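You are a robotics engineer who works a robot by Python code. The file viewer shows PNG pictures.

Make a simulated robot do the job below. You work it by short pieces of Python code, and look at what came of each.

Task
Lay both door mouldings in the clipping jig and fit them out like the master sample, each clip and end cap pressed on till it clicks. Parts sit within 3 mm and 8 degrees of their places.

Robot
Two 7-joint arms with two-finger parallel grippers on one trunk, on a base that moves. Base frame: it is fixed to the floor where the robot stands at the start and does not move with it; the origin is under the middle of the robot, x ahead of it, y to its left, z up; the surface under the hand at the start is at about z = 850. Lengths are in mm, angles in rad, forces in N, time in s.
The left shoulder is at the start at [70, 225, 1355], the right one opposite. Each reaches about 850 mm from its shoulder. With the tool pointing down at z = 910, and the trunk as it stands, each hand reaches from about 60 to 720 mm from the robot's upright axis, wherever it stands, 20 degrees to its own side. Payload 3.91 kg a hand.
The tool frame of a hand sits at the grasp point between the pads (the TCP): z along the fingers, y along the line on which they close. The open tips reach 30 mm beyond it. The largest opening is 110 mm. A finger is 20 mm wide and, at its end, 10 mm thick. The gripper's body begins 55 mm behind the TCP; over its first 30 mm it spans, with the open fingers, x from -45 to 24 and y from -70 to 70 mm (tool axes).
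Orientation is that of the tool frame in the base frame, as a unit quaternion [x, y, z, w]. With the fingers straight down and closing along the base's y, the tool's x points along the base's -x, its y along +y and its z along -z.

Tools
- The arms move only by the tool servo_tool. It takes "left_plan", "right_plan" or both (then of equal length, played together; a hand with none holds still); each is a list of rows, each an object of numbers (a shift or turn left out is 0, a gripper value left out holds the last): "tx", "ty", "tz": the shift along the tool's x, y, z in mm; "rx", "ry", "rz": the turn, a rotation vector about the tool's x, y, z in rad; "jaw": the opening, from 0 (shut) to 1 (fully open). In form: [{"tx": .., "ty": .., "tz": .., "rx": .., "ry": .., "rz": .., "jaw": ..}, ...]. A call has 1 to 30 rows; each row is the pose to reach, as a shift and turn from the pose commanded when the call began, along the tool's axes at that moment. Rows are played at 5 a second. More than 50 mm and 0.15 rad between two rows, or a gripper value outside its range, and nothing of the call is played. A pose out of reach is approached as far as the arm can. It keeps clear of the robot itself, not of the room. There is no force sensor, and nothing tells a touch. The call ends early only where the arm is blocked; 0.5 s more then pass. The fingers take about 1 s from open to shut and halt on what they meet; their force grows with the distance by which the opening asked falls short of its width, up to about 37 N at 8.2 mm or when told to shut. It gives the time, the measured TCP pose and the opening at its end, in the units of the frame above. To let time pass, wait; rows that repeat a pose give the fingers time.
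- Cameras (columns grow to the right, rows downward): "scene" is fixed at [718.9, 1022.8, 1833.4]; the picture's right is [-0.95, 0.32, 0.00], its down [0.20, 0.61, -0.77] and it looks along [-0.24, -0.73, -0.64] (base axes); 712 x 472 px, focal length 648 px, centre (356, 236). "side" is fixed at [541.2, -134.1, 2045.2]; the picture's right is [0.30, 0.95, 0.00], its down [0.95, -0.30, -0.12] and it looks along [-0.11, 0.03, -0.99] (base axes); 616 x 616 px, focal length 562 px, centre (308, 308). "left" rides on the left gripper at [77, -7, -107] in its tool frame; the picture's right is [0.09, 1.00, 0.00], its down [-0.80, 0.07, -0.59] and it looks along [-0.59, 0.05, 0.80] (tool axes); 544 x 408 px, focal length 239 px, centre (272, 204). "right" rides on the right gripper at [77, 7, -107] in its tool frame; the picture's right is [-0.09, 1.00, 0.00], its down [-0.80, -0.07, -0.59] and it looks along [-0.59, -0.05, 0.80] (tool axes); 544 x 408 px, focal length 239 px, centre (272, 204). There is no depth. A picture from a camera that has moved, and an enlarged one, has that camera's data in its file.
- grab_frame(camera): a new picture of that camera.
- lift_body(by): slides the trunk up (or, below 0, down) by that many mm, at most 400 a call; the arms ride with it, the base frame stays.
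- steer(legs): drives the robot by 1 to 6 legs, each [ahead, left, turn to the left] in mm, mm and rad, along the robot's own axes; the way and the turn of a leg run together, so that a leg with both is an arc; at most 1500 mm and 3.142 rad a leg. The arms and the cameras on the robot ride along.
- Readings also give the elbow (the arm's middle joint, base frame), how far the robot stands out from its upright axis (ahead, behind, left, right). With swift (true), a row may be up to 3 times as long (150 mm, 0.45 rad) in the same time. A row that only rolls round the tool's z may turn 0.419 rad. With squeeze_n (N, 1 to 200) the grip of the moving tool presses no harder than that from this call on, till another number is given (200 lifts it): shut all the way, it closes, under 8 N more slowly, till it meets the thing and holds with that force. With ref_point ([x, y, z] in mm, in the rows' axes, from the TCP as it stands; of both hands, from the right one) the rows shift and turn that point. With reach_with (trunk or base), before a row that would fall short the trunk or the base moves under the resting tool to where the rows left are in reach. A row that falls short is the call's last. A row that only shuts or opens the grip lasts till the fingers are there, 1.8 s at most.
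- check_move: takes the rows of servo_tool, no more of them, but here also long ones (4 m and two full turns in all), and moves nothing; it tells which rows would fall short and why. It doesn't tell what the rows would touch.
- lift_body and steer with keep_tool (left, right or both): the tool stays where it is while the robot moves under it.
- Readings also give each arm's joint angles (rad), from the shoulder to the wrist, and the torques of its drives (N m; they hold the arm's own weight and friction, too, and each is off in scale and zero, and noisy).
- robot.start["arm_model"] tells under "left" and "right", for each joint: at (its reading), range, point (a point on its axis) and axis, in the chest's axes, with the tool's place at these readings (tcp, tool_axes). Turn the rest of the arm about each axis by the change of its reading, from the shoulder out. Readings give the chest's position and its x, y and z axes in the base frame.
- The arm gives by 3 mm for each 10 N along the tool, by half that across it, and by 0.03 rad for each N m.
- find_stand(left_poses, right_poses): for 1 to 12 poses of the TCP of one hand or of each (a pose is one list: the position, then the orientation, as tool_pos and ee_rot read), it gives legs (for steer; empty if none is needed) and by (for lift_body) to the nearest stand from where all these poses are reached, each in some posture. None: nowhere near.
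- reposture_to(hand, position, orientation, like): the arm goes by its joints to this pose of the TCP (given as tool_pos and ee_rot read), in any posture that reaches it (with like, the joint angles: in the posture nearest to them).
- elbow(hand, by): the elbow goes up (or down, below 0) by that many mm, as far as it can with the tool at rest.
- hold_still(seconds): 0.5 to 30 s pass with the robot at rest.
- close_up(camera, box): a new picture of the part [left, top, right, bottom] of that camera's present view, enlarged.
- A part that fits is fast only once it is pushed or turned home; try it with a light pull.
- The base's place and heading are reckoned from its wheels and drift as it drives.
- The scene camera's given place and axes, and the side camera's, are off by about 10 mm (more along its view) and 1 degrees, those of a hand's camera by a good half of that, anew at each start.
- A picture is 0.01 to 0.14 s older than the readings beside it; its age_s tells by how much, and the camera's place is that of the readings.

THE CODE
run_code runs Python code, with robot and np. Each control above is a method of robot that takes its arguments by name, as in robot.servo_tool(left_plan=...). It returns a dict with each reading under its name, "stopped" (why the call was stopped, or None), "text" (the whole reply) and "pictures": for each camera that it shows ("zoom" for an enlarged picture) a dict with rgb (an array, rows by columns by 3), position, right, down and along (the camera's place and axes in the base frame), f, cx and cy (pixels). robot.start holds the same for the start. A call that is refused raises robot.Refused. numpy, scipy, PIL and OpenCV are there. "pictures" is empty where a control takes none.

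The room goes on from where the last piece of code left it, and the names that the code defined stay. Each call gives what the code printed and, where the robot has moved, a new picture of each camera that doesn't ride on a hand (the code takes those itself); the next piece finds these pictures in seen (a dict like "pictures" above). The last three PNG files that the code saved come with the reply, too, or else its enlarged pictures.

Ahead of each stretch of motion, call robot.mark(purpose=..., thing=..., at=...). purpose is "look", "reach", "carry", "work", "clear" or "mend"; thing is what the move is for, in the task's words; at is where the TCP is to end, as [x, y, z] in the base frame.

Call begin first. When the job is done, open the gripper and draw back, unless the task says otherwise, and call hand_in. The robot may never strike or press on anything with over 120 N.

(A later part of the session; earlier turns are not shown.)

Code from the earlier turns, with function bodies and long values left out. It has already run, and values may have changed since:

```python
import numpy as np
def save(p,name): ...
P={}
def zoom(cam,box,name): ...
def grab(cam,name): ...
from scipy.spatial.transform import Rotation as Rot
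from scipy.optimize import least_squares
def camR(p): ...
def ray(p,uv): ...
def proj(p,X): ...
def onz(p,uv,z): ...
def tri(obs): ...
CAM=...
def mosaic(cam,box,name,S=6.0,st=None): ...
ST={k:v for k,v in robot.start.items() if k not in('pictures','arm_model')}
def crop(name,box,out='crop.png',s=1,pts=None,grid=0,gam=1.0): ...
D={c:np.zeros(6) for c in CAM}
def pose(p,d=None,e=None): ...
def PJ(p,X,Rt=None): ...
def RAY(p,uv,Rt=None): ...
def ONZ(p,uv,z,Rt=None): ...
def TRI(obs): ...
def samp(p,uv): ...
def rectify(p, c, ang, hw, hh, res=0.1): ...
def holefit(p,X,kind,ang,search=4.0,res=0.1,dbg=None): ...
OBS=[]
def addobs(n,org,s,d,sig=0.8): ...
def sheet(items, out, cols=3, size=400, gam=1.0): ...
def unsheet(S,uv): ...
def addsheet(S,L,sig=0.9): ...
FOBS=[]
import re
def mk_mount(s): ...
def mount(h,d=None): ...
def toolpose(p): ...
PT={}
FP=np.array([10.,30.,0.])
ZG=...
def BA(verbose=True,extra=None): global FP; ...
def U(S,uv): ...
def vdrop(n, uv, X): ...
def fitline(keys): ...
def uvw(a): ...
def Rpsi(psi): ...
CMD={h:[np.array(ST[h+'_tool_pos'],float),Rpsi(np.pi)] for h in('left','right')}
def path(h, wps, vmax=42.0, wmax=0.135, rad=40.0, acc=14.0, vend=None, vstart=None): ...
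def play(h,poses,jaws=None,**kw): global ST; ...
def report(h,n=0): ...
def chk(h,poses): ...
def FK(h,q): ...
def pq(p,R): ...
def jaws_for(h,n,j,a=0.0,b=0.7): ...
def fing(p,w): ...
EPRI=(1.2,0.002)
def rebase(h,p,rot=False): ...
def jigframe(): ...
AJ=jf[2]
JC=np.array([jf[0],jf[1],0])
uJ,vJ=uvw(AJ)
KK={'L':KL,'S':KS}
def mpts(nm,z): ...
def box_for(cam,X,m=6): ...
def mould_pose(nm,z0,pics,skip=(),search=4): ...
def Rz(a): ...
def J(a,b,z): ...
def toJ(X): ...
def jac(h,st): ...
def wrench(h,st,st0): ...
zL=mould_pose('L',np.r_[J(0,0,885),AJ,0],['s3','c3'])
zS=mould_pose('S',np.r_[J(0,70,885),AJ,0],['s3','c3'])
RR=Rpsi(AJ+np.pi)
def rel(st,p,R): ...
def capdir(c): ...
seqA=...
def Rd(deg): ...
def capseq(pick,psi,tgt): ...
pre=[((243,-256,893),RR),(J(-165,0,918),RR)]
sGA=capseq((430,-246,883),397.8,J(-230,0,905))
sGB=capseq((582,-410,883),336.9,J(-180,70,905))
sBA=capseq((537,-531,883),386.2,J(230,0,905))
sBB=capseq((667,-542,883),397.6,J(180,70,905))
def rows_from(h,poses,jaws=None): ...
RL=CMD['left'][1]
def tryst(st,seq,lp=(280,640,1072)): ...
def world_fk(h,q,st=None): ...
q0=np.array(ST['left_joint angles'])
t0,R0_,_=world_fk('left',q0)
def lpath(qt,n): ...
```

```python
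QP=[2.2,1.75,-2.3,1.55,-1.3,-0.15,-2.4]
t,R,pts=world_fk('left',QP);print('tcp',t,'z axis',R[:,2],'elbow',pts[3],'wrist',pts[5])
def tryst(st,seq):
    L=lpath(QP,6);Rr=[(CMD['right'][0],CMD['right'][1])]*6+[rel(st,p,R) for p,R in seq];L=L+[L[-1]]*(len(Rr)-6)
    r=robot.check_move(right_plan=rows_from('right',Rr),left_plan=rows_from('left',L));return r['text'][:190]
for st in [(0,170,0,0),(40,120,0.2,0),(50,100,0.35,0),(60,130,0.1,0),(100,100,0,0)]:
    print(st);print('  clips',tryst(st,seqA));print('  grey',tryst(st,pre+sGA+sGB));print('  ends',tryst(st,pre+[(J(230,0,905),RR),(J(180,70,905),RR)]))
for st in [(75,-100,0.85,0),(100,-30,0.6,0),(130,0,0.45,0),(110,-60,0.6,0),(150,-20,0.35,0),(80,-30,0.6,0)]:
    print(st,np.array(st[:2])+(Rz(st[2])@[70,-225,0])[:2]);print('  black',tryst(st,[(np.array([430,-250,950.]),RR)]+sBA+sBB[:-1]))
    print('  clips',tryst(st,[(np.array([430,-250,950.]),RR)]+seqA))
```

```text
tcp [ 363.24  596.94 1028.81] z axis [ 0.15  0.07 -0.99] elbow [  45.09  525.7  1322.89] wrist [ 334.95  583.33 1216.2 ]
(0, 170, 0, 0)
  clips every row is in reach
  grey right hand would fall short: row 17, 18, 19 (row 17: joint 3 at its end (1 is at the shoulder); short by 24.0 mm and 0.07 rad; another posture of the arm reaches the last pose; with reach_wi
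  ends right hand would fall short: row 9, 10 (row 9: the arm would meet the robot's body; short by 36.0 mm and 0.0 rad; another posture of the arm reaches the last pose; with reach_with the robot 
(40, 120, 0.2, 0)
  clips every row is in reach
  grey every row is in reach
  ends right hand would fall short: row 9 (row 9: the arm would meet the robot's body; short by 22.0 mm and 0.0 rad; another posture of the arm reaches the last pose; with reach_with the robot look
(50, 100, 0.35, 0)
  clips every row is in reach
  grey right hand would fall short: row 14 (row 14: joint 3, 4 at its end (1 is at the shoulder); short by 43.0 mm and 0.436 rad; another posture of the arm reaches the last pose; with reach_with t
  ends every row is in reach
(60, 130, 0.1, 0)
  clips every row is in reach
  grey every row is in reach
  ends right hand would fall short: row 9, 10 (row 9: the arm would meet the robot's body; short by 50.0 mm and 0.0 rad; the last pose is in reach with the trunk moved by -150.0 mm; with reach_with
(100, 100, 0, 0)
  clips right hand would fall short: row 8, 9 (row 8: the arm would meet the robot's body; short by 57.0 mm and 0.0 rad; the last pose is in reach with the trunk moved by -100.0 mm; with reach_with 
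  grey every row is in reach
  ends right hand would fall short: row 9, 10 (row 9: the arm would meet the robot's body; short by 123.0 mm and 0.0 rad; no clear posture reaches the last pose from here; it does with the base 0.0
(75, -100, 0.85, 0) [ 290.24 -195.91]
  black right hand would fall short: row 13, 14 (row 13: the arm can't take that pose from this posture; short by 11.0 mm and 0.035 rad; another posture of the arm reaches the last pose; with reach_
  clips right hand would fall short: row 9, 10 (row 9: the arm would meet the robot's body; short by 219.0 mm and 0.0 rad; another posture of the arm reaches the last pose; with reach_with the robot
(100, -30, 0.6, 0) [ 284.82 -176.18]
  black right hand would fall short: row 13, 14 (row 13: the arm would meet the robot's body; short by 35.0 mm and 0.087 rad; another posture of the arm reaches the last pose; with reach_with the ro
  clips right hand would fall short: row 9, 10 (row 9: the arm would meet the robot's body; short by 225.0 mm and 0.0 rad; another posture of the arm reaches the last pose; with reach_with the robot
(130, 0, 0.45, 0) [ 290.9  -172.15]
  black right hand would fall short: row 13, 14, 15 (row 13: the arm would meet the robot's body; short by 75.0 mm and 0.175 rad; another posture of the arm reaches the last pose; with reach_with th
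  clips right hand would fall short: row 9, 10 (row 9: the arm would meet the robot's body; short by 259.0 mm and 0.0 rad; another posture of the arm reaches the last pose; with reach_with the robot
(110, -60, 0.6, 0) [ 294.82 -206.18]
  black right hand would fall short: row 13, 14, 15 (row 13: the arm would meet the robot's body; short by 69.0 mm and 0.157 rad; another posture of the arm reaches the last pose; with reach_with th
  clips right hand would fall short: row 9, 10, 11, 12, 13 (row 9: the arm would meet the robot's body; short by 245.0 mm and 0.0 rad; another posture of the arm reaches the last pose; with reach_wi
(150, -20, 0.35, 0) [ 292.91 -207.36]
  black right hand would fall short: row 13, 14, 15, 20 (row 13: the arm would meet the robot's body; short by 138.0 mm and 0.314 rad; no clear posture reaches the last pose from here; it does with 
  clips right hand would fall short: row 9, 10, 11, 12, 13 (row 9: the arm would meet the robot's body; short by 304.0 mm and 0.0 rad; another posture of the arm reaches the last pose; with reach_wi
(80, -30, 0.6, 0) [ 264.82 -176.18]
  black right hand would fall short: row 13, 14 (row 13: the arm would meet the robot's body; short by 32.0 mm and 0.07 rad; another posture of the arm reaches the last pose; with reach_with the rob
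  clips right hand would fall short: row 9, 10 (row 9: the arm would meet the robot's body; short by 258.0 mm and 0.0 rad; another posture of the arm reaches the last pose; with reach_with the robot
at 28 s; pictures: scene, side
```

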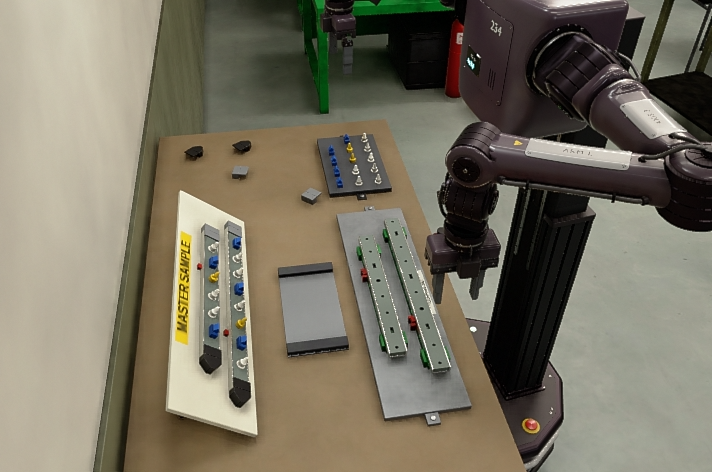

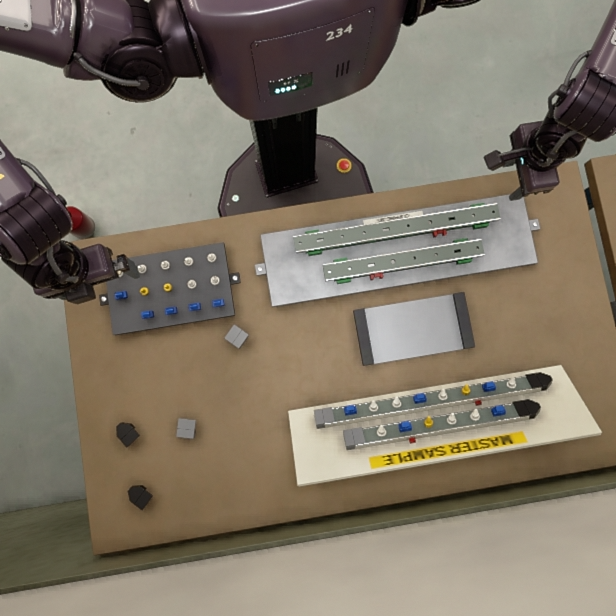

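```python
def tryst(st,seq):
    r=robot.check_move(right_plan=rows_from('right',[rel(st,p,R) for p,R in seq]));return r['text'][:150]
ends=[(J(230,0,945),RR),(J(230,0,905),RR),(J(180,70,905),RR)]
for st in [(20,120,0.25,0),(10,100,0.3,0),(30,140,0.25,0),(0,80,0.3,0),(20,110,0.3,0)]:
    print(st,np.array(st[:2])+(Rz(st[2])@[70,-225,0])[:2]);print('  clips',tryst(st,seqA));print('  grey',tryst(st,pre+sGA+sGB));print('  ends',tryst(st,pre+ends));print('  BA',tryst(st,pre+sBA))
for st in [(30,-110,0.9,0),(40,-80,0.8,0),(50,-50,0.7,0),(20,-80,0.8,-60),(50,-120,1.0,0)]:
    print(st,np.array(st[:2])+(Rz(st[2])@[70,-225,0])[:2]);print('  black',tryst(st,[(np.array([430,-250,950.]),RR)]+sBA+sBB[:-1]))
```

```text
(20, 120, 0.25, 0) [143.49 -80.69]
  clips every row is in reach
  grey every row is in reach
  ends every row is in reach
  BA every row is in reach
(10, 100, 0.3, 0) [143.37 -94.26]
  clips every row is in reach
  grey every row is in reach
  ends right hand would fall short: row 4 (row 4: the arm would meet the robot's body; short by 10.0 mm and 0.0 rad; another posture of the arm reaches the l
  BA right hand would fall short: row 9 (row 9: the arm would meet the robot's body; short by 10.0 mm and 0.0 rad; the last pose is in reach with the trunk
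(30, 140, 0.25, 0) [153.49 -60.69]
  clips every row is in reach
  grey every row is in reach
  ends every row is in reach
  BA right hand would fall short: row 5 (row 5: the arm is stretched; short by 14.0 mm and 0.0 rad; another posture of the arm reaches the last pose; with 
(0, 80, 0.3, 0) [ 133.37 -114.26]
  clips every row is in reach
  grey every row is in reach
  ends right hand would fall short: row 3, 4 (row 3: the arm would meet the robot's body; short by 17.0 mm and 0.0 rad; another posture of the arm reaches th
  BA right hand would fall short: row 8, 9 (row 8: the arm would meet the robot's body; short by 14.0 mm and 0.035 rad; the last pose is in reach with the 
(20, 110, 0.3, 0) [153.37 -84.26]
  clips every row is in reach
  grey every row is in reach
  ends every row is in reach
  BA every row is in reach
(30, -110, 0.9, 0) [ 249.76 -195.03]
  black right hand would fall short: row 8 (row 8: the arm would meet the robot's body; short by 37.0 mm and 0.0 rad; another posture of the arm reaches the l
(40, -80, 0.8, 0) [ 250.17 -186.54]
  black right hand would fall short: row 8 (row 8: the arm would meet the robot's body; short by 40.0 mm and 0.0 rad; another posture of the arm reaches the l
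(50, -50, 0.7, 0) [ 248.49 -176.99]
  black right hand would fall short: row 7, 8 (row 7: the arm would meet the robot's body; short by 10.0 mm and 0.017 rad; another posture of the arm reaches 
(20, -80, 0.8, -60) [ 230.17 -186.54]
  black every row is in reach
(50, -120, 1.0, 0) [ 277.15 -182.67]
  black every row is in reach
at 28 s; pictures: scene, side
```

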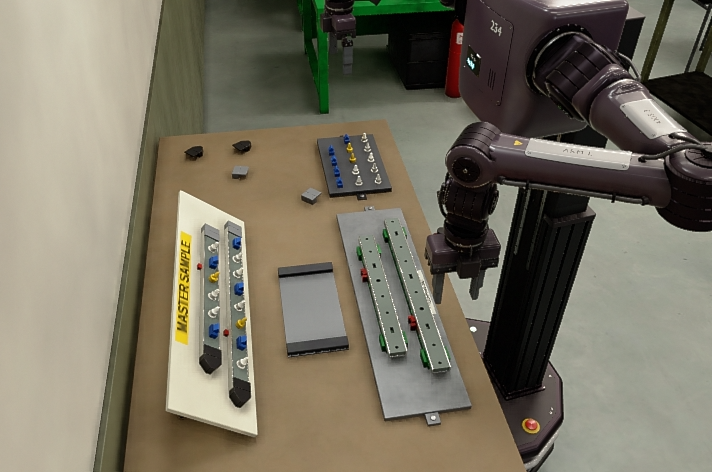

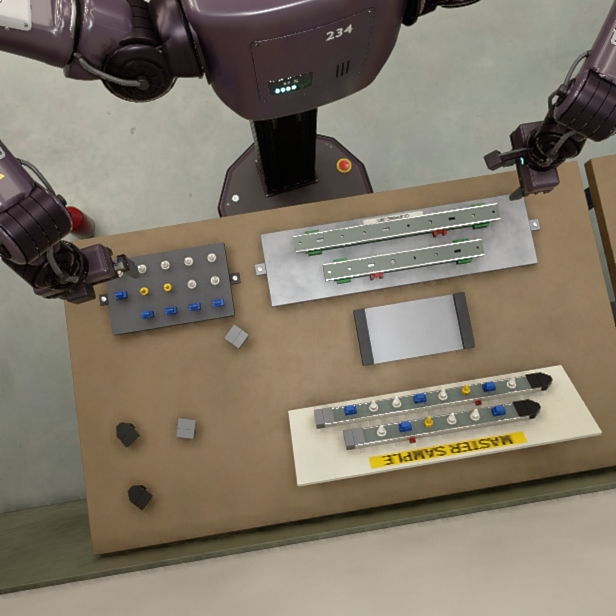

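```python
def tray_pos(i,j):
    uT=(PT['W04']-PT['W00']);uT[2]=0;uT/=np.linalg.norm(uT);vT=np.array([uT[1],-uT[0],0])
    X=PT['W02']+50.05*((j-2)*uT+i*vT);X[2]=ZT;return X
ZT=860.2
print(tray_pos(2,4),tray_pos(1,4),PT['W14'])
robot.mark(purpose='reach',thing='blue clip',at=[float(v) for v in tray_pos(2,4)+[0,0,33]])
od0=np.array(ST['robot x, y, heading']);pr0=np.array(ST['right_tool_pos'])
r=robot.steer(legs=[[38,114,0.28]]);ST={k:v for k,v in r.items() if k!='pictures'};print(r['text'])
```

```text
[ 342.48 -269.36  860.2 ] [ 292.92 -262.42  860.2 ] [ 292.81 -262.48  883.87]
t: 29.7
left_tool_pos: [233.3, 522.5, 1070.4]
left_ee_rot: [0.751, -0.66, 0.0, 0.002]
left_grip_width: 53.6
left_joint angles: [2.368, 1.511, -2.473, 2.332, -1.466, -0.042, -2.485]
left_joint torques: [7.26, -8.54, 6.06, 0.27, -0.07, -0.02, 0.03]
left_elbow: [-19.2, 650.4, 1366.1]
right_tool_pos: [418.0, -203.1, 1153.5]
right_ee_rot: [-0.137, 0.991, -0.001, -0.001]
right_grip_width: 110.1
right_joint angles: [0.318, 2.267, -0.499, 2.316, -1.035, 0.41, 2.143]
right_joint torques: [3.99, 10.38, 4.04, -2.45, 0.18, -0.2, 0.04]
right_elbow: [175.6, -321.5, 1539.1]
trunk travel left (down, up): [-852.0, 88.0]
robot x, y, heading: [25.3, 116.4, 0.271]
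stands out: [372.0, 265.0, 595.0, 536.0]
chest position: [24.5, 119.6, 1357.6]
chest axes: [[0.9629, 0.2699, -0.0022], [-0.2699, 0.9629, -0.001], [0.0018, 0.0016, 1.0]]
at 30 s; pictures: scene, side
```

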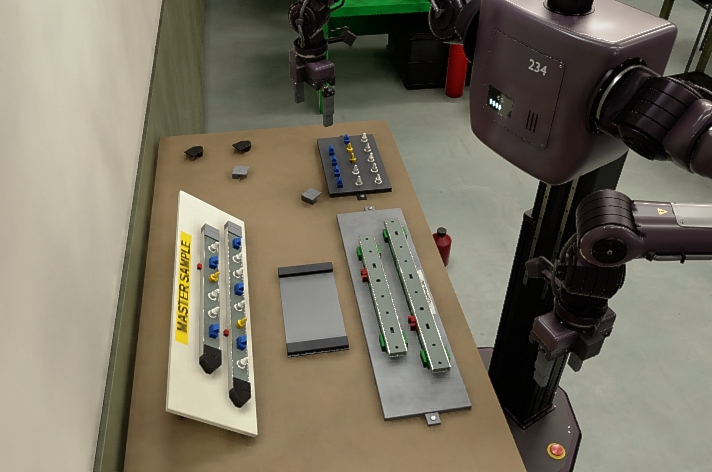

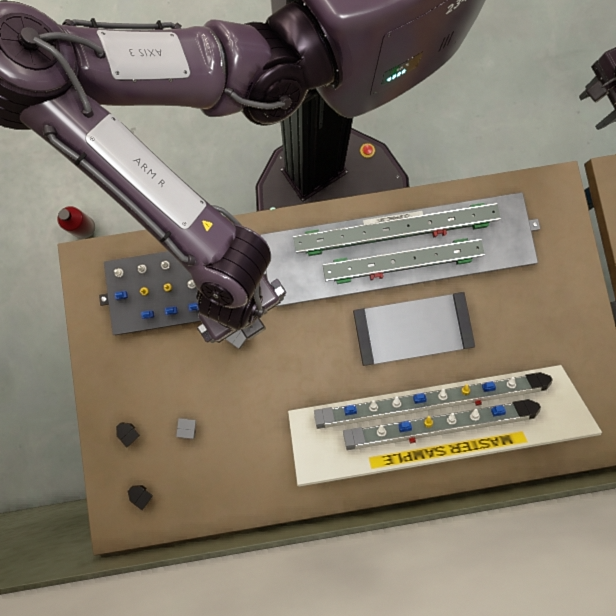

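```python
p=grab('right','t')
mosaic('right',[0,0,544,240],'R1')
p=P['R1']
for nm,z in(('L',zL),('S',zS)):
    for i,X in enumerate(mpts(nm,z)):
        PT[f'J{nm}{i}']=X.copy()
        for n in('s3','c3'):
            h=holefit(P[n],X,KK[nm][i],AJ,search=2)
            if h and h['rms']<0.08 and h['q']>0.45 and np.linalg.norm(h['X']-X)<0.5: OBS.append((n,f'J{nm}{i}',h['uv'],0.5))
ZG['jig']=r'^J[LS]\d$'
crop('R1',[0,0,4000,4000],'a.png',0.48,pts=[PJ(p,X) for k,X in PT.items() if not re.match(r'^([LS]\d|T[LS].)$',k)])
```

```text
t (408, 544, 3) {'position': array([ 342.9, -216.5, 1261.6]), 'right': array([-0.18,  0.98, -0.  ]), 'down': array([0.79, 0.15, 0.59]), 'along': array([ 0.58,  0.11, -0.8 ]), 'f': 238.9, 'cx': 272.0, 'cy': 204.0, 'age_s': 0.032}
at 30 s; pictures: t.png, a.png
```

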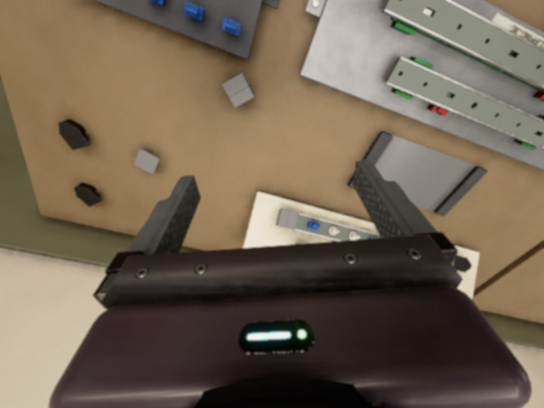

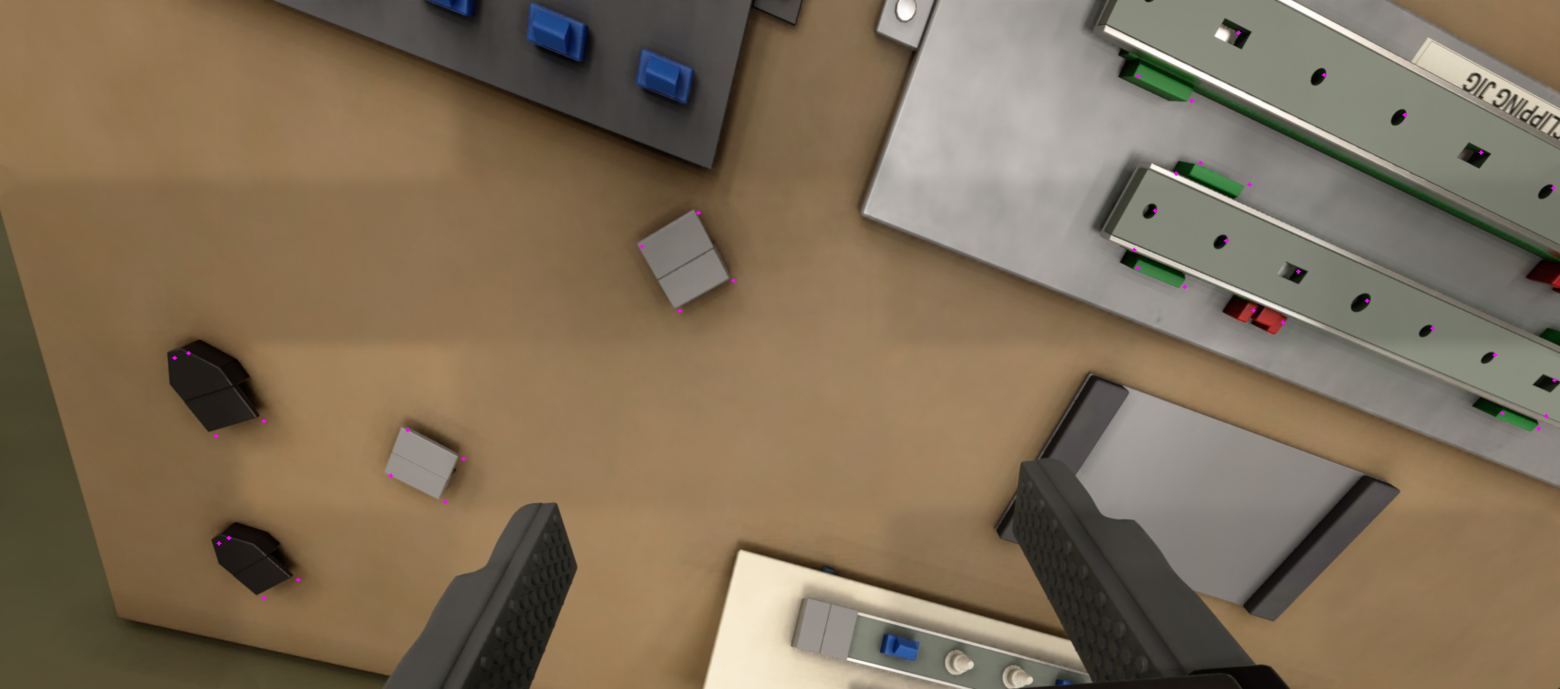

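```python
SO={0:np.zeros(3),1:np.zeros(3)};STAND=1
SC=np.array([300.,0,0])
def pose(p,d=None,e=None,so=None):
    d=D[p['cam']] if d is None else d
    if '_R' not in p: p['_R']=camR(p)
    R=p['_R']; t=np.array(p['position'],float)
    e=p.get('e') if e is None else e
    if e is not None:
        t=t+e[:3]; R=Rot.from_rotvec(e[3:]).as_matrix()@R
    if p.get('stand',0):
        so=SO[p['stand']] if so is None else so
        M=Rz(so[2]);t=SC+M@(t-SC)+[so[0],so[1],0];R=M@R
    return R@Rot.from_rotvec(d[3:]).as_matrix(), t+R@d[:3]
_mosaic=mosaic
def mosaic(cam,box,name,S=6.0):
    p=_mosaic(cam,box,name,S)
    if cam in('left','right'): p['stand']=STAND
    return p
P['R1']['stand']=1
def BA(verbose=True):
    global FP
    by={}
    for n,k,uv,s in OBS: by.setdefault(k,[]).append((n,uv))
    keys=[k for k in by if len(by[k])>=2]
    for k in keys:
        if k not in PT: PT[k]=TRI(by[k])[0]
    ki={k:i for i,k in enumerate(keys)}
    pics=sorted({o[0] for o in OBS}); egs=[n for n in pics if P[n]['cam'] in('left','right')]; cams=list(CAM); sts=[k for k in SO if k]
    ob={n:[o for o in OBS if o[0]==n and o[1] in ki] for n in pics}
    idx={n:np.array([ki[o[1]] for o in ob[n]],int) for n in pics};uv={n:np.array([o[2] for o in ob[n]]).reshape(-1,2) for n in pics};sg={n:np.array([o[3] for o in ob[n]]) for n in pics}
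    zg=[[ki[k] for k in keys if re.match(pat,k)] for pat in ZG.values()]
    x0=np.concatenate([D[c] for c in cams]+[FP]+[SO[k] for k in sts]+[P[g].get('e',np.zeros(6)) for g in egs]+[PT[k] for k in keys])
    o1=27+3*len(sts);o2=o1+6*len(egs)
    def f(x,det=False):
        d={c:x[6*i:6*i+6] for i,c in enumerate(cams)};fp=x[24:27];X=x[o2:].reshape(-1,3);R=[];dd={};so={k:x[27+3*i:30+3*i] for i,k in enumerate(sts)}
        for n in pics:
            p=P[n]
            e=x[o1+6*egs.index(n):][:6] if n in egs else np.zeros(6)
            r=(PJ(p,X[idx[n]],pose(p,d[p['cam']],e,so.get(p.get('stand',0))))-uv[n]);dd[n]=r;R.append((r/sg[n][:,None]).ravel())
        fr=[];mm={c:mount(c,d[c]) for c in('left','right')}
        for n,sx,sy,q,w in FOBS:
            p=P[n];r=PJ(p,[sx*fp[0],sy*(w/2+fp[2]),fp[1]],mm[p['cam']])-q;fr.append(r);R.append(r/1.5)
        if det: return dd,np.array(fr)
        R=[np.sign(r)*np.sqrt(2*4*(np.sqrt(1+r**2/4)-1)) for r in R]
        for c in cams:
            s=(3.5,.007) if c in('left','right') else (7,.012)
            R.append(d[c]/np.array([s[0],s[0],s[0]*2.3,s[1],s[1],s[1]]))
        R.append((fp-[10,30,0])/[1,.5,.5])
        R+= [so[k]/[8,8,.02] for k in sts]
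        R.append((x[o1:o2].reshape(-1,6)/np.repeat(EPRI,3)).ravel())
        for g in zg:
            if len(g)>1: R.append((X[g,2]-X[g,2].mean())/0.1)
        for a,b,L in(('L0','L9',416),('S0','S7',316),('JL0','JL9',416),('JS0','JS7',316),('W00','W04',200)): R.append([(np.linalg.norm(X[ki[a]]-X[ki[b]])-L)/0.3])
        return np.concatenate(R)
    s=least_squares(f,x0,x_scale='jac',ftol=1e-5)
    x=s.x
    for i,c in enumerate(cams): D[c]=x[6*i:6*i+6].copy()
    FP=x[24:27].copy()
    for i,k in enumerate(sts): SO[k]=x[27+3*i:30+3*i].copy()
    for i,g in enumerate(egs): P[g]['e']=x[o1+6*i:o1+6*i+6].copy()
    for k,i in ki.items(): PT[k]=x[o2+3*i:o2+3*i+3].copy()
    C=np.linalg.inv(s.jac.T@s.jac);sd=np.sqrt(np.diag(C))
    if verbose:
        dd,fr=f(x,True)
        for i,c in enumerate(cams): print(c,D[c][:3],D[c][3:]*1000,'sd',sd[6*i:6*i+3],sd[6*i+3:6*i+6]*1000)
        print('finger',FP,sd[24:27],'res',np.abs(fr).max(),'SO',{k:SO[k]*[1,1,1000] for k in sts})
        for n in pics:
            e=P[n].get('e',np.zeros(6));er=np.linalg.norm(dd[n],axis=1)
            print(n,len(er),'rms %.2f'%np.sqrt((er**2).mean()),e[:3],e[3:]*1000,[(ob[n][i][1],round(float(er[i]),1)) for i in np.where(er>3*sg[n])[0]])
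        print({k:round(float(np.mean([PT[keys[i]][2] for i in g])),2) for k,g in zip(ZG,zg) if g},'sd pt',sd[o2:o2+3])
    return s
p=P['R1']
for k in['JL1','JL2','JL3','JL4','JS0','JS1','JS2','JS3','JS4','JS5']:
    h=holefit(p,PT[k]+[0,-2,0],KK[k[1]][int(k[2])],AJ,search=5);print(k,h and (np.round([h['q'],h['rms'],h['dr'],h['n']],2),h['X']-PT[k]))
    if h: OBS.append(('R1',k,h['uv'],0.7))
ks=['GA','GB','BA','BB']
S=sheet([('R1',PJ(p,np.mean([PT[f'{c}{i}'] for i in range(4)],0))-[10,8],h) for c,h in zip(ks,(120,100,120,110))],'a.png',4,380,0.7)
```

```text
JL1 (array([0.78, 0.03, 0.05, 1.  ]), array([ 0.87, -2.16,  0.  ]))
JL2 (array([ 0.76,  0.02, -0.08,  1.  ]), array([ 1.12, -2.2 ,  0.  ]))
JL3 (array([ 0.76,  0.02, -0.08,  1.  ]), array([ 1.43, -2.22,  0.  ]))
JL4 (array([ 0.8 ,  0.02, -0.02,  1.  ]), array([ 1.71, -2.37,  0.  ]))
JS0 (array([0.58, 0.03, 0.13, 1.  ]), array([ 0.72, -2.58,  0.  ]))
JS1 (array([0.59, 0.01, 0.11, 1.  ]), array([ 1.  , -2.58,  0.  ]))
JS2 (array([0.7 , 0.03, 0.17, 0.99]), array([ 1.28, -2.73,  0.  ]))
JS3 (array([0.75, 0.02, 0.08, 1.  ]), array([ 1.6, -2.7,  0. ]))
JS4 (array([0.62, 0.01, 0.08, 1.  ]), array([ 1.9 , -2.71,  0.  ]))
JS5 (array([0.58, 0.01, 0.11, 1.  ]), array([ 2.17, -2.75,  0.  ]))
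at 30 s; pictures: a.png
```

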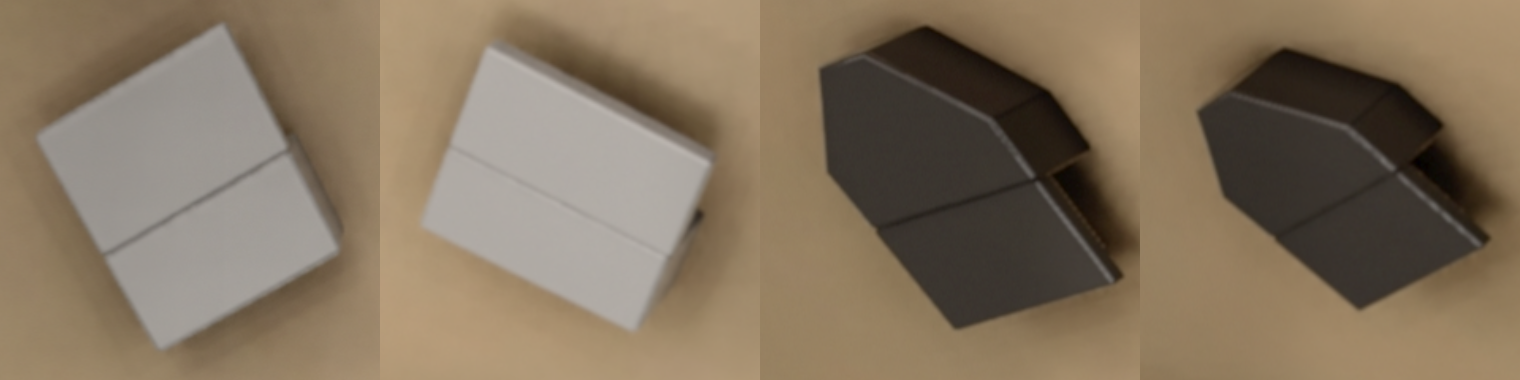

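```python
addsheet(S,dict(GA0=[(222,25)],GA1=[(36,136)],GA2=[(160,351)],GA3=[(338,254)],GB0=[(711,165)],GB1=[(487,47)],GB2=[(420,225)],GB3=[(635,332)],BA0=[(1116,283)],BA1=[(957,329)],BA2=[(820,69)],BA3=[(864,56)],BB0=[(1483,246)],BB1=[(1359,310)],BB2=[(1198,111)],BB3=[(1234,93)]),1.2)
OBS=[o for o in OBS if o[0]!='L2']
EPRI=(0.9,0.002)
s=BA()
def refresh():
    global AJ,JC,uJ,vJ,RR,ZT,ZM
    jf,e=jigframe();AJ=jf[2];JC=np.array([jf[0],jf[1],0]);uJ,vJ=uvw(AJ);RR=Rpsi(AJ+np.pi)
    ZT=np.mean([PT[k][2] for k in('T0','T1','T2','T3') if k in PT]) if any(k in PT for k in('T0','T1','T2','T3')) else PT['W02'][2]-23.6
    ZM=np.mean([PT[k][2] for k in PT if re.match(r'^J[LS]\d$',k)]);print('jig',jf,np.degrees(AJ),'tray z',ZT,'mould z',ZM)
refresh()
Rt,t=toolpose(P['R1']);psi=np.arctan2(Rt[1,0],Rt[0,0]);print(t,psi,Rot.from_matrix(Rt@Rpsi(psi).T).as_rotvec()*1000)
CMD['right']=[t.copy(),Rpsi(psi)]
_play=play
def play(h,poses,jaws=None,**kw):
    tx=robot.check_move(**{h+'_plan':rows_from(h,poses)})['text']
    if 'every row is in reach' not in tx: raise RuntimeError(tx)
    return _play(h,poses,jaws,**kw)
B=tray_pos(2,4)
ps=path('right',[(B+[0,0,150],RR,70),(B+[0,0,72],RR)])
r=play('right',ps,jaws_for('right',len(ps),30))
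p=grab('right','t')
```

```text
left [ 0.27  4.61 -1.53] [ 6.17 -0.82 -5.  ] sd [0.29 0.42 0.72] [1.79 1.65 1.12]
right [ -3.05  -2.14 -11.7 ] [3.28 5.51 8.74] sd [0.32 0.42 0.7 ] [1.73 1.66 1.24]
side [ 0.22 -0.74 -2.24] [ 0.49  0.97 -1.57] sd [1.34 1.78 0.93] [1.49 1.   1.34]
scene [ -0.8  -10.69  -0.2 ] [-10.41  -3.51 -14.  ] sd [1.8  1.01 0.97] [0.46 1.15 1.09]
finger [ 9.7  30.12  0.39] [0.07 0.49 0.17] res 4.034530538071522 SO {1: array([-0.62,  1.95,  5.87])}
L1 10 rms 0.85 [ 0.23  0.08 -0.11] [-1.15 -0.44 -0.61] []
R1 26 rms 0.64 [-0.01  0.02  0.09] [0.27 0.45 0.06] []
c3 18 rms 0.11 [0. 0. 0.] [0. 0. 0.] []
mC 71 rms 0.50 [0. 0. 0.] [0. 0. 0.] []
mL 56 rms 0.70 [-0.37 -0.73  0.1 ] [ 0.08 -0.3  -0.23] []
mR 35 rms 0.51 [ 0.19  0.72 -0.23] [ 0.51 -0.28  0.8 ] []
mS 59 rms 0.78 [0. 0. 0.] [0. 0. 0.] [('S0', 3.1)]
s3 18 rms 0.11 [0. 0. 0.] [0. 0. 0.] []
{'mould': 878.13, 'wt': 884.98, 'yt': 887.79, 'nest': 871.51, 'guide': 877.65, 'fork': 876.45, 'bcap': 865.66, 'tab': 872.23, 'jig': 885.94} sd pt [0.61 0.57 0.86]
jig [304.11 140.24   1.43   1.  ] 81.99755753432052 tray z 861.3853808536097 mould z 885.9421096615622
[ 419.52 -199.66 1154.23] -2.8622598808525206 [-1.09  1.92  0.  ]
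t=33.3 rows=13 right pos=[ 339.2 -273.9  933.4] -cmd=[-3.41 -4.79  0.01] rot(mrad)=[  3.02   2.62 -10.4 ] grip=30.3 stopped=None
   q [0.087, 1.943, -1.133, 2.124, -0.496, -0.112, 0.66] tau [2.6, 13.64, 2.21, 1.19, 0.2, -0.24, 0.05] chest [24.8, 117.9, 1357.4]
t (408, 544, 3) {'position': array([ 321.6, -347.9, 1040.1]), 'right': array([-0.97,  0.24,  0.  ]), 'down': array([0.19, 0.78, 0.6 ]), 'along': array([ 0.14,  0.58, -0.8 ]), 'f': 238.9, 'cx': 272.0, 'cy': 204.0, 'age_s': 0.041}
at 33 s; pictures: scene, side, t.png
```

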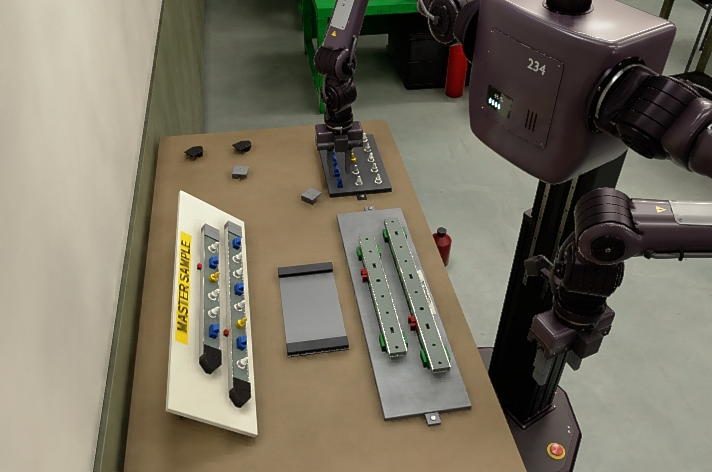

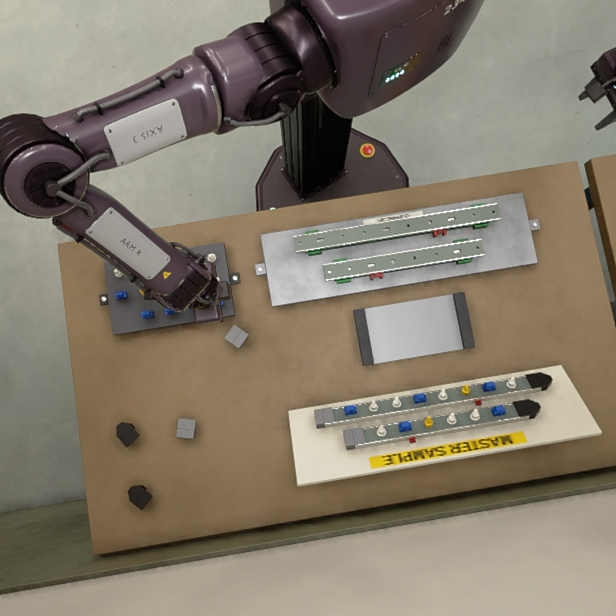

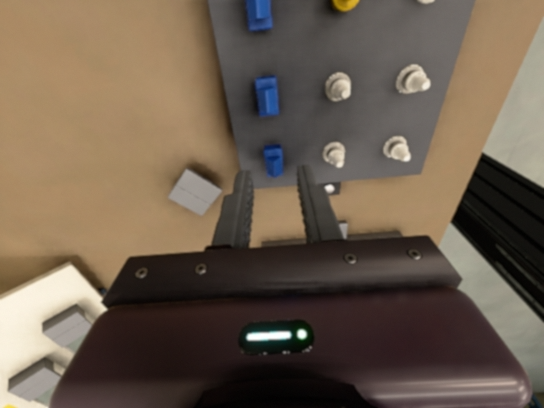

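```python
p=mosaic('right',[160,0,450,240],'R2')
q=fing(p,30.3)
S=sheet([('R2',PJ(p,PT[k]-[0,0,8]),130) for k in['W13','W14','W03','W04']]+[('R2',PJ(p,np.mean([PT[f'GA{i}'] for i in range(4)],0)),180),('R2',(q[0]+q[1])/2,130),('R2',(q[2]+q[3])/2,130),('R2',PJ(p,B+[0,0,10]),130)],'a.png',4,390,0.8)
def onsheet(S,i,uv):
    n,c,h=S['items'][i];z=S['size'];return (np.asarray(uv)-c+h)/(2*h)*z+[z*(i%S['cols']),z*(i//S['cols'])]
print([onsheet(S,i,PJ(p,PT[k])) for i,k in enumerate(['W13','W14','W03','W04'])],[onsheet(S,5+i//2,q[i]) for i in range(4)])
crop('R2',[0,0,4000,4000],'b.png',0.75)
```

```text
[array([222.31, 218.75]), array([606.42, 236.83]), array([1032.66,  215.94]), array([1407.62,  235.47])] [array([567.89, 479.74]), array([602.11, 690.26]), array([971.21, 477.69]), array([978.79, 692.31])]
at 33 s; pictures: a.png, b.png
```

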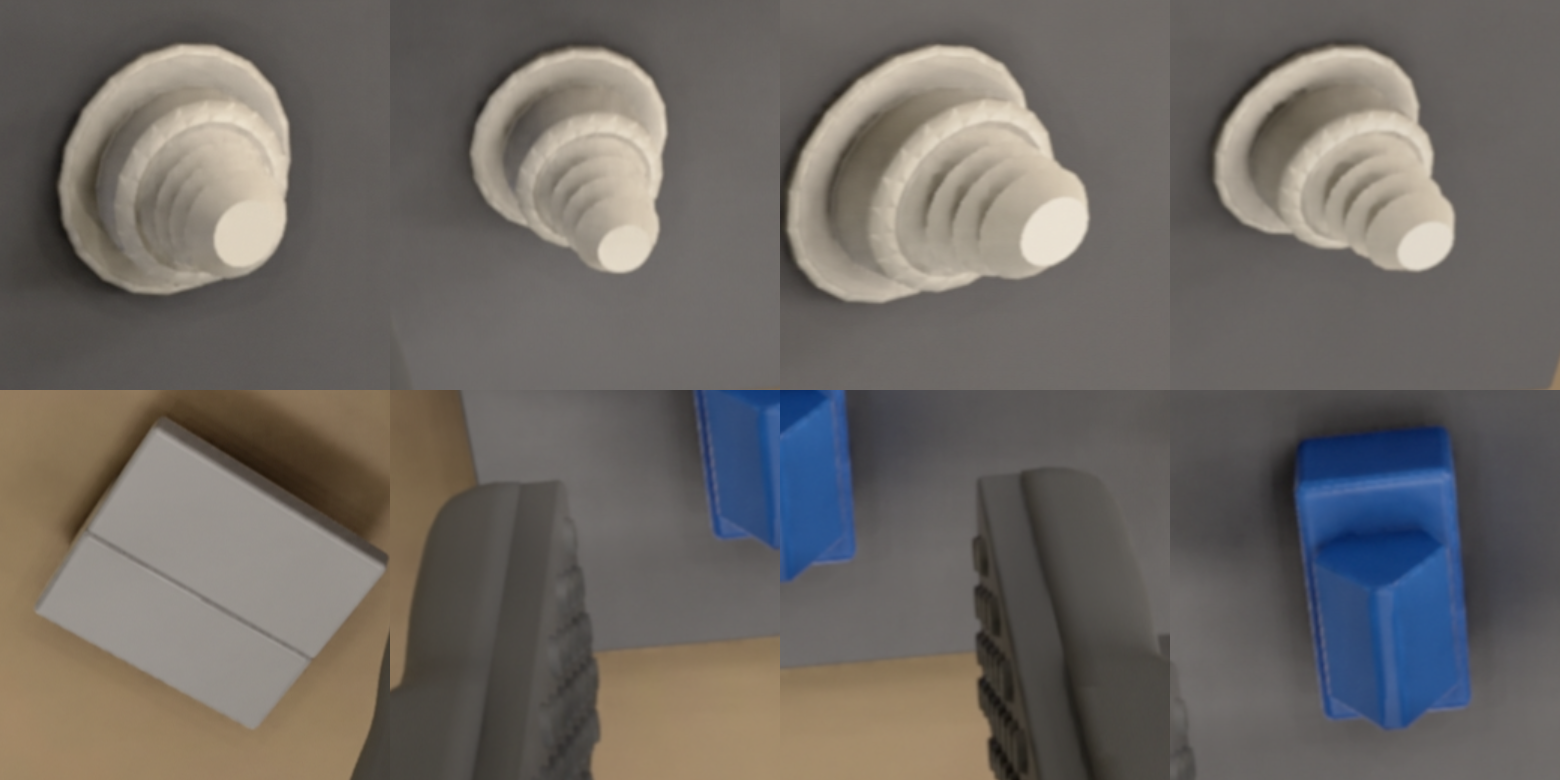

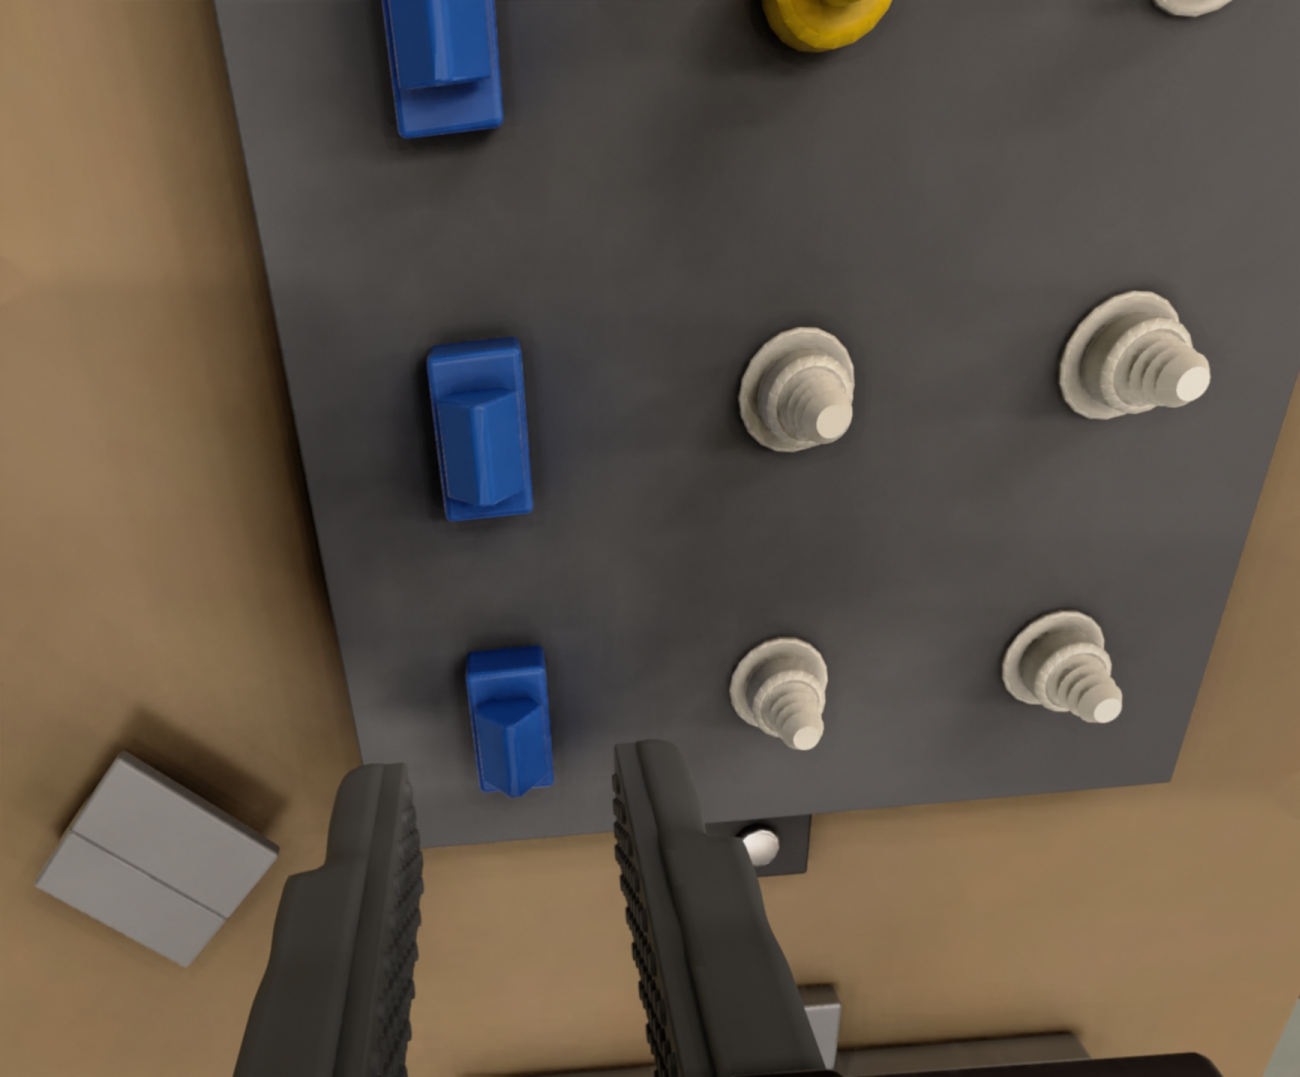

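```python
addsheet(S,dict(W13=[(247,233)],W14=[(623,248)],W03=[(1054,231)],W04=[(1424,246)]),0.8)
addsheet(S,dict(GA0=[(386,568)],GA1=[(158,429)],GA2=[(36,610)],GA3=[(254,730)]),2.5)
OBS.append(('R2','T0',np.array([1171,781])/.75,2.0))
for uv,sx,sy in [((559,480),1,-1),((978,477),1,1)]:
    n,q=unsheet(S,uv); FOBS.append((n,sx,sy,q,30.3))
s=BA();refresh()
Rt,t=toolpose(P['R2']);print('true',t,'cmd',CMD['right'][0],Rot.from_matrix(Rt@CMD['right'][1].T).as_rotvec()*1000)
Rt,t=toolpose(P['R1']);print(t)
# blue clip outline, from this view and the scene view
p=P['R2']
for nm,uv,uc in [('ridge -y',(1383,586),(276,840)),('ridge +y',(1392,729),(283,899))]:
    X,e=TRI([unsheet(S,uv),('mC',np.array([950,30])+np.array(uc)/3)]);print(nm,X,X-tray_pos(2,4),e)
uT,vT=uJ,vJ
for uv,z in[((1299,442),0.3),((1448,426),0.3),((1295,492),10),((1455,475),10),((1325,720),10),((1472,707),10)]:
    X=ONZ(p,unsheet(S,uv)[1],ZT+z)-tray_pos(2,4);print(uv,'%.2f %.2f'%(X@uJ,X@vJ))
```

```text
left [ 0.3   4.8  -2.76] [ 6.25 -1.   -4.84] sd [0.29 0.42 0.63] [1.79 1.65 1.12]
right [ -2.97  -2.09 -12.77] [3.01 5.02 8.9 ] sd [0.28 0.41 0.64] [1.67 1.52 1.21]
side [-0.05 -0.95 -3.14] [ 0.67  0.95 -1.1 ] sd [1.32 1.75 0.88] [1.47 0.98 1.32]
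scene [ -1.02 -11.6   -0.58] [-10.4   -3.16 -13.69] sd [1.78 0.97 0.96] [0.46 1.13 1.08]
finger [ 9.78 30.13  0.77] [0.06 0.49 0.13] res 3.9725017431408105 SO {1: array([-0.07,  1.4 ,  6.27])}
L1 10 rms 0.85 [ 0.    0.42 -0.25] [-1.   -0.31 -0.79] []
R1 26 rms 0.63 [-0.42  0.42  0.19] [ 0.53  0.92 -0.34] []
R2 9 rms 0.70 [ 0.42 -0.41  0.11] [ 0.1  -0.57  0.09] []
c3 18 rms 0.11 [0. 0. 0.] [0. 0. 0.] []
mC 71 rms 0.51 [0. 0. 0.] [0. 0. 0.] []
mL 56 rms 0.70 [-0.18 -0.87 -0.04] [ 0.14 -0.39 -0.45] []
mR 35 rms 0.52 [ 0.21  0.55 -0.17] [ 0.77 -0.13  0.75] []
mS 60 rms 0.79 [0. 0. 0.] [0. 0. 0.] [('S0', 3.1)]
s3 18 rms 0.11 [0. 0. 0.] [0. 0. 0.] []
{'mould': 879.1, 'wt': 885.96, 'yt': 888.78, 'tray': 862.63, 'nest': 872.48, 'guide': 878.63, 'fork': 877.42, 'bcap': 866.66, 'tab': 873.2, 'jig': 886.92} sd pt [0.61 0.57 0.79]
jig [303.85 140.1    1.43   1.  ] 81.97140074261291 tray z 862.6269010089196 mould z 886.9184550895147
true [ 341.78 -270.86  933.15] cmd [ 342.61 -269.11  933.39] [ 3.48  1.47 -3.58]
[ 419.7  -199.77 1154.3 ]
ridge -y [ 340.8  -276.25  885.11] [-1.38 -6.99 22.49] [0.07 0.07]
ridge +y [ 343.53 -262.53  884.9 ] [ 1.36  6.73 22.27] [0.24 0.24]
(1299, 442) -11.31 6.64
(1448, 426) -11.47 -7.06
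(1295, 492) -10.77 6.92
(1455, 475) -10.94 -7.23
(1325, 720) 12.42 6.76
(1472, 707) 12.43 -7.17
at 33 s; pictures: none, as the robot has not moved
```

```python
rebase('right',P['R2'])
CMD['right'][1]=Rz(-0.0025)@CMD['right'][1]
B=tray_pos(2,4)+0.3*uJ
ZG_=ZT+2.5+30.1
g=np.r_[B[:2],ZG_]
ps=path('right',[(g+[0,0,20],RR,10),(g,RR)],vmax=20,acc=7)
r=play('right',ps+[ps[-1]],[None]*len(ps)+[0],squeeze_n=200)
p=mosaic('right',[180,0,450,240],'g1')
crop('g1',[0,0,4000,4000],'b.png',0.75,pts=[PJ(p,PT[k]) for k in['W13','W14','W03','W04']]+list(PJ(p,[B+a*uJ+b*vJ+[0,0,z] for a,z in((-12,0),(-12,10),(12,10)) for b in(-7,7)])))
```

```text
rebase [-0.83 -1.76 -0.24] [ 3.48  1.47 -3.58]
t=35.4 rows=6 right pos=[ 340.7 -271.7  895.6] -cmd=[-1.52 -2.73  0.37] rot(mrad)=[3.22 5.44 0.03] grip=12.6 stopped=None
   q [0.058, 1.813, -1.133, 2.03, -0.489, -0.161, 0.616] tau [2.73, 13.82, 2.35, 1.44, 0.12, -0.14, 0.07] chest [24.9, 117.8, 1357.4]
at 35 s; pictures: scene, side, b.png
```

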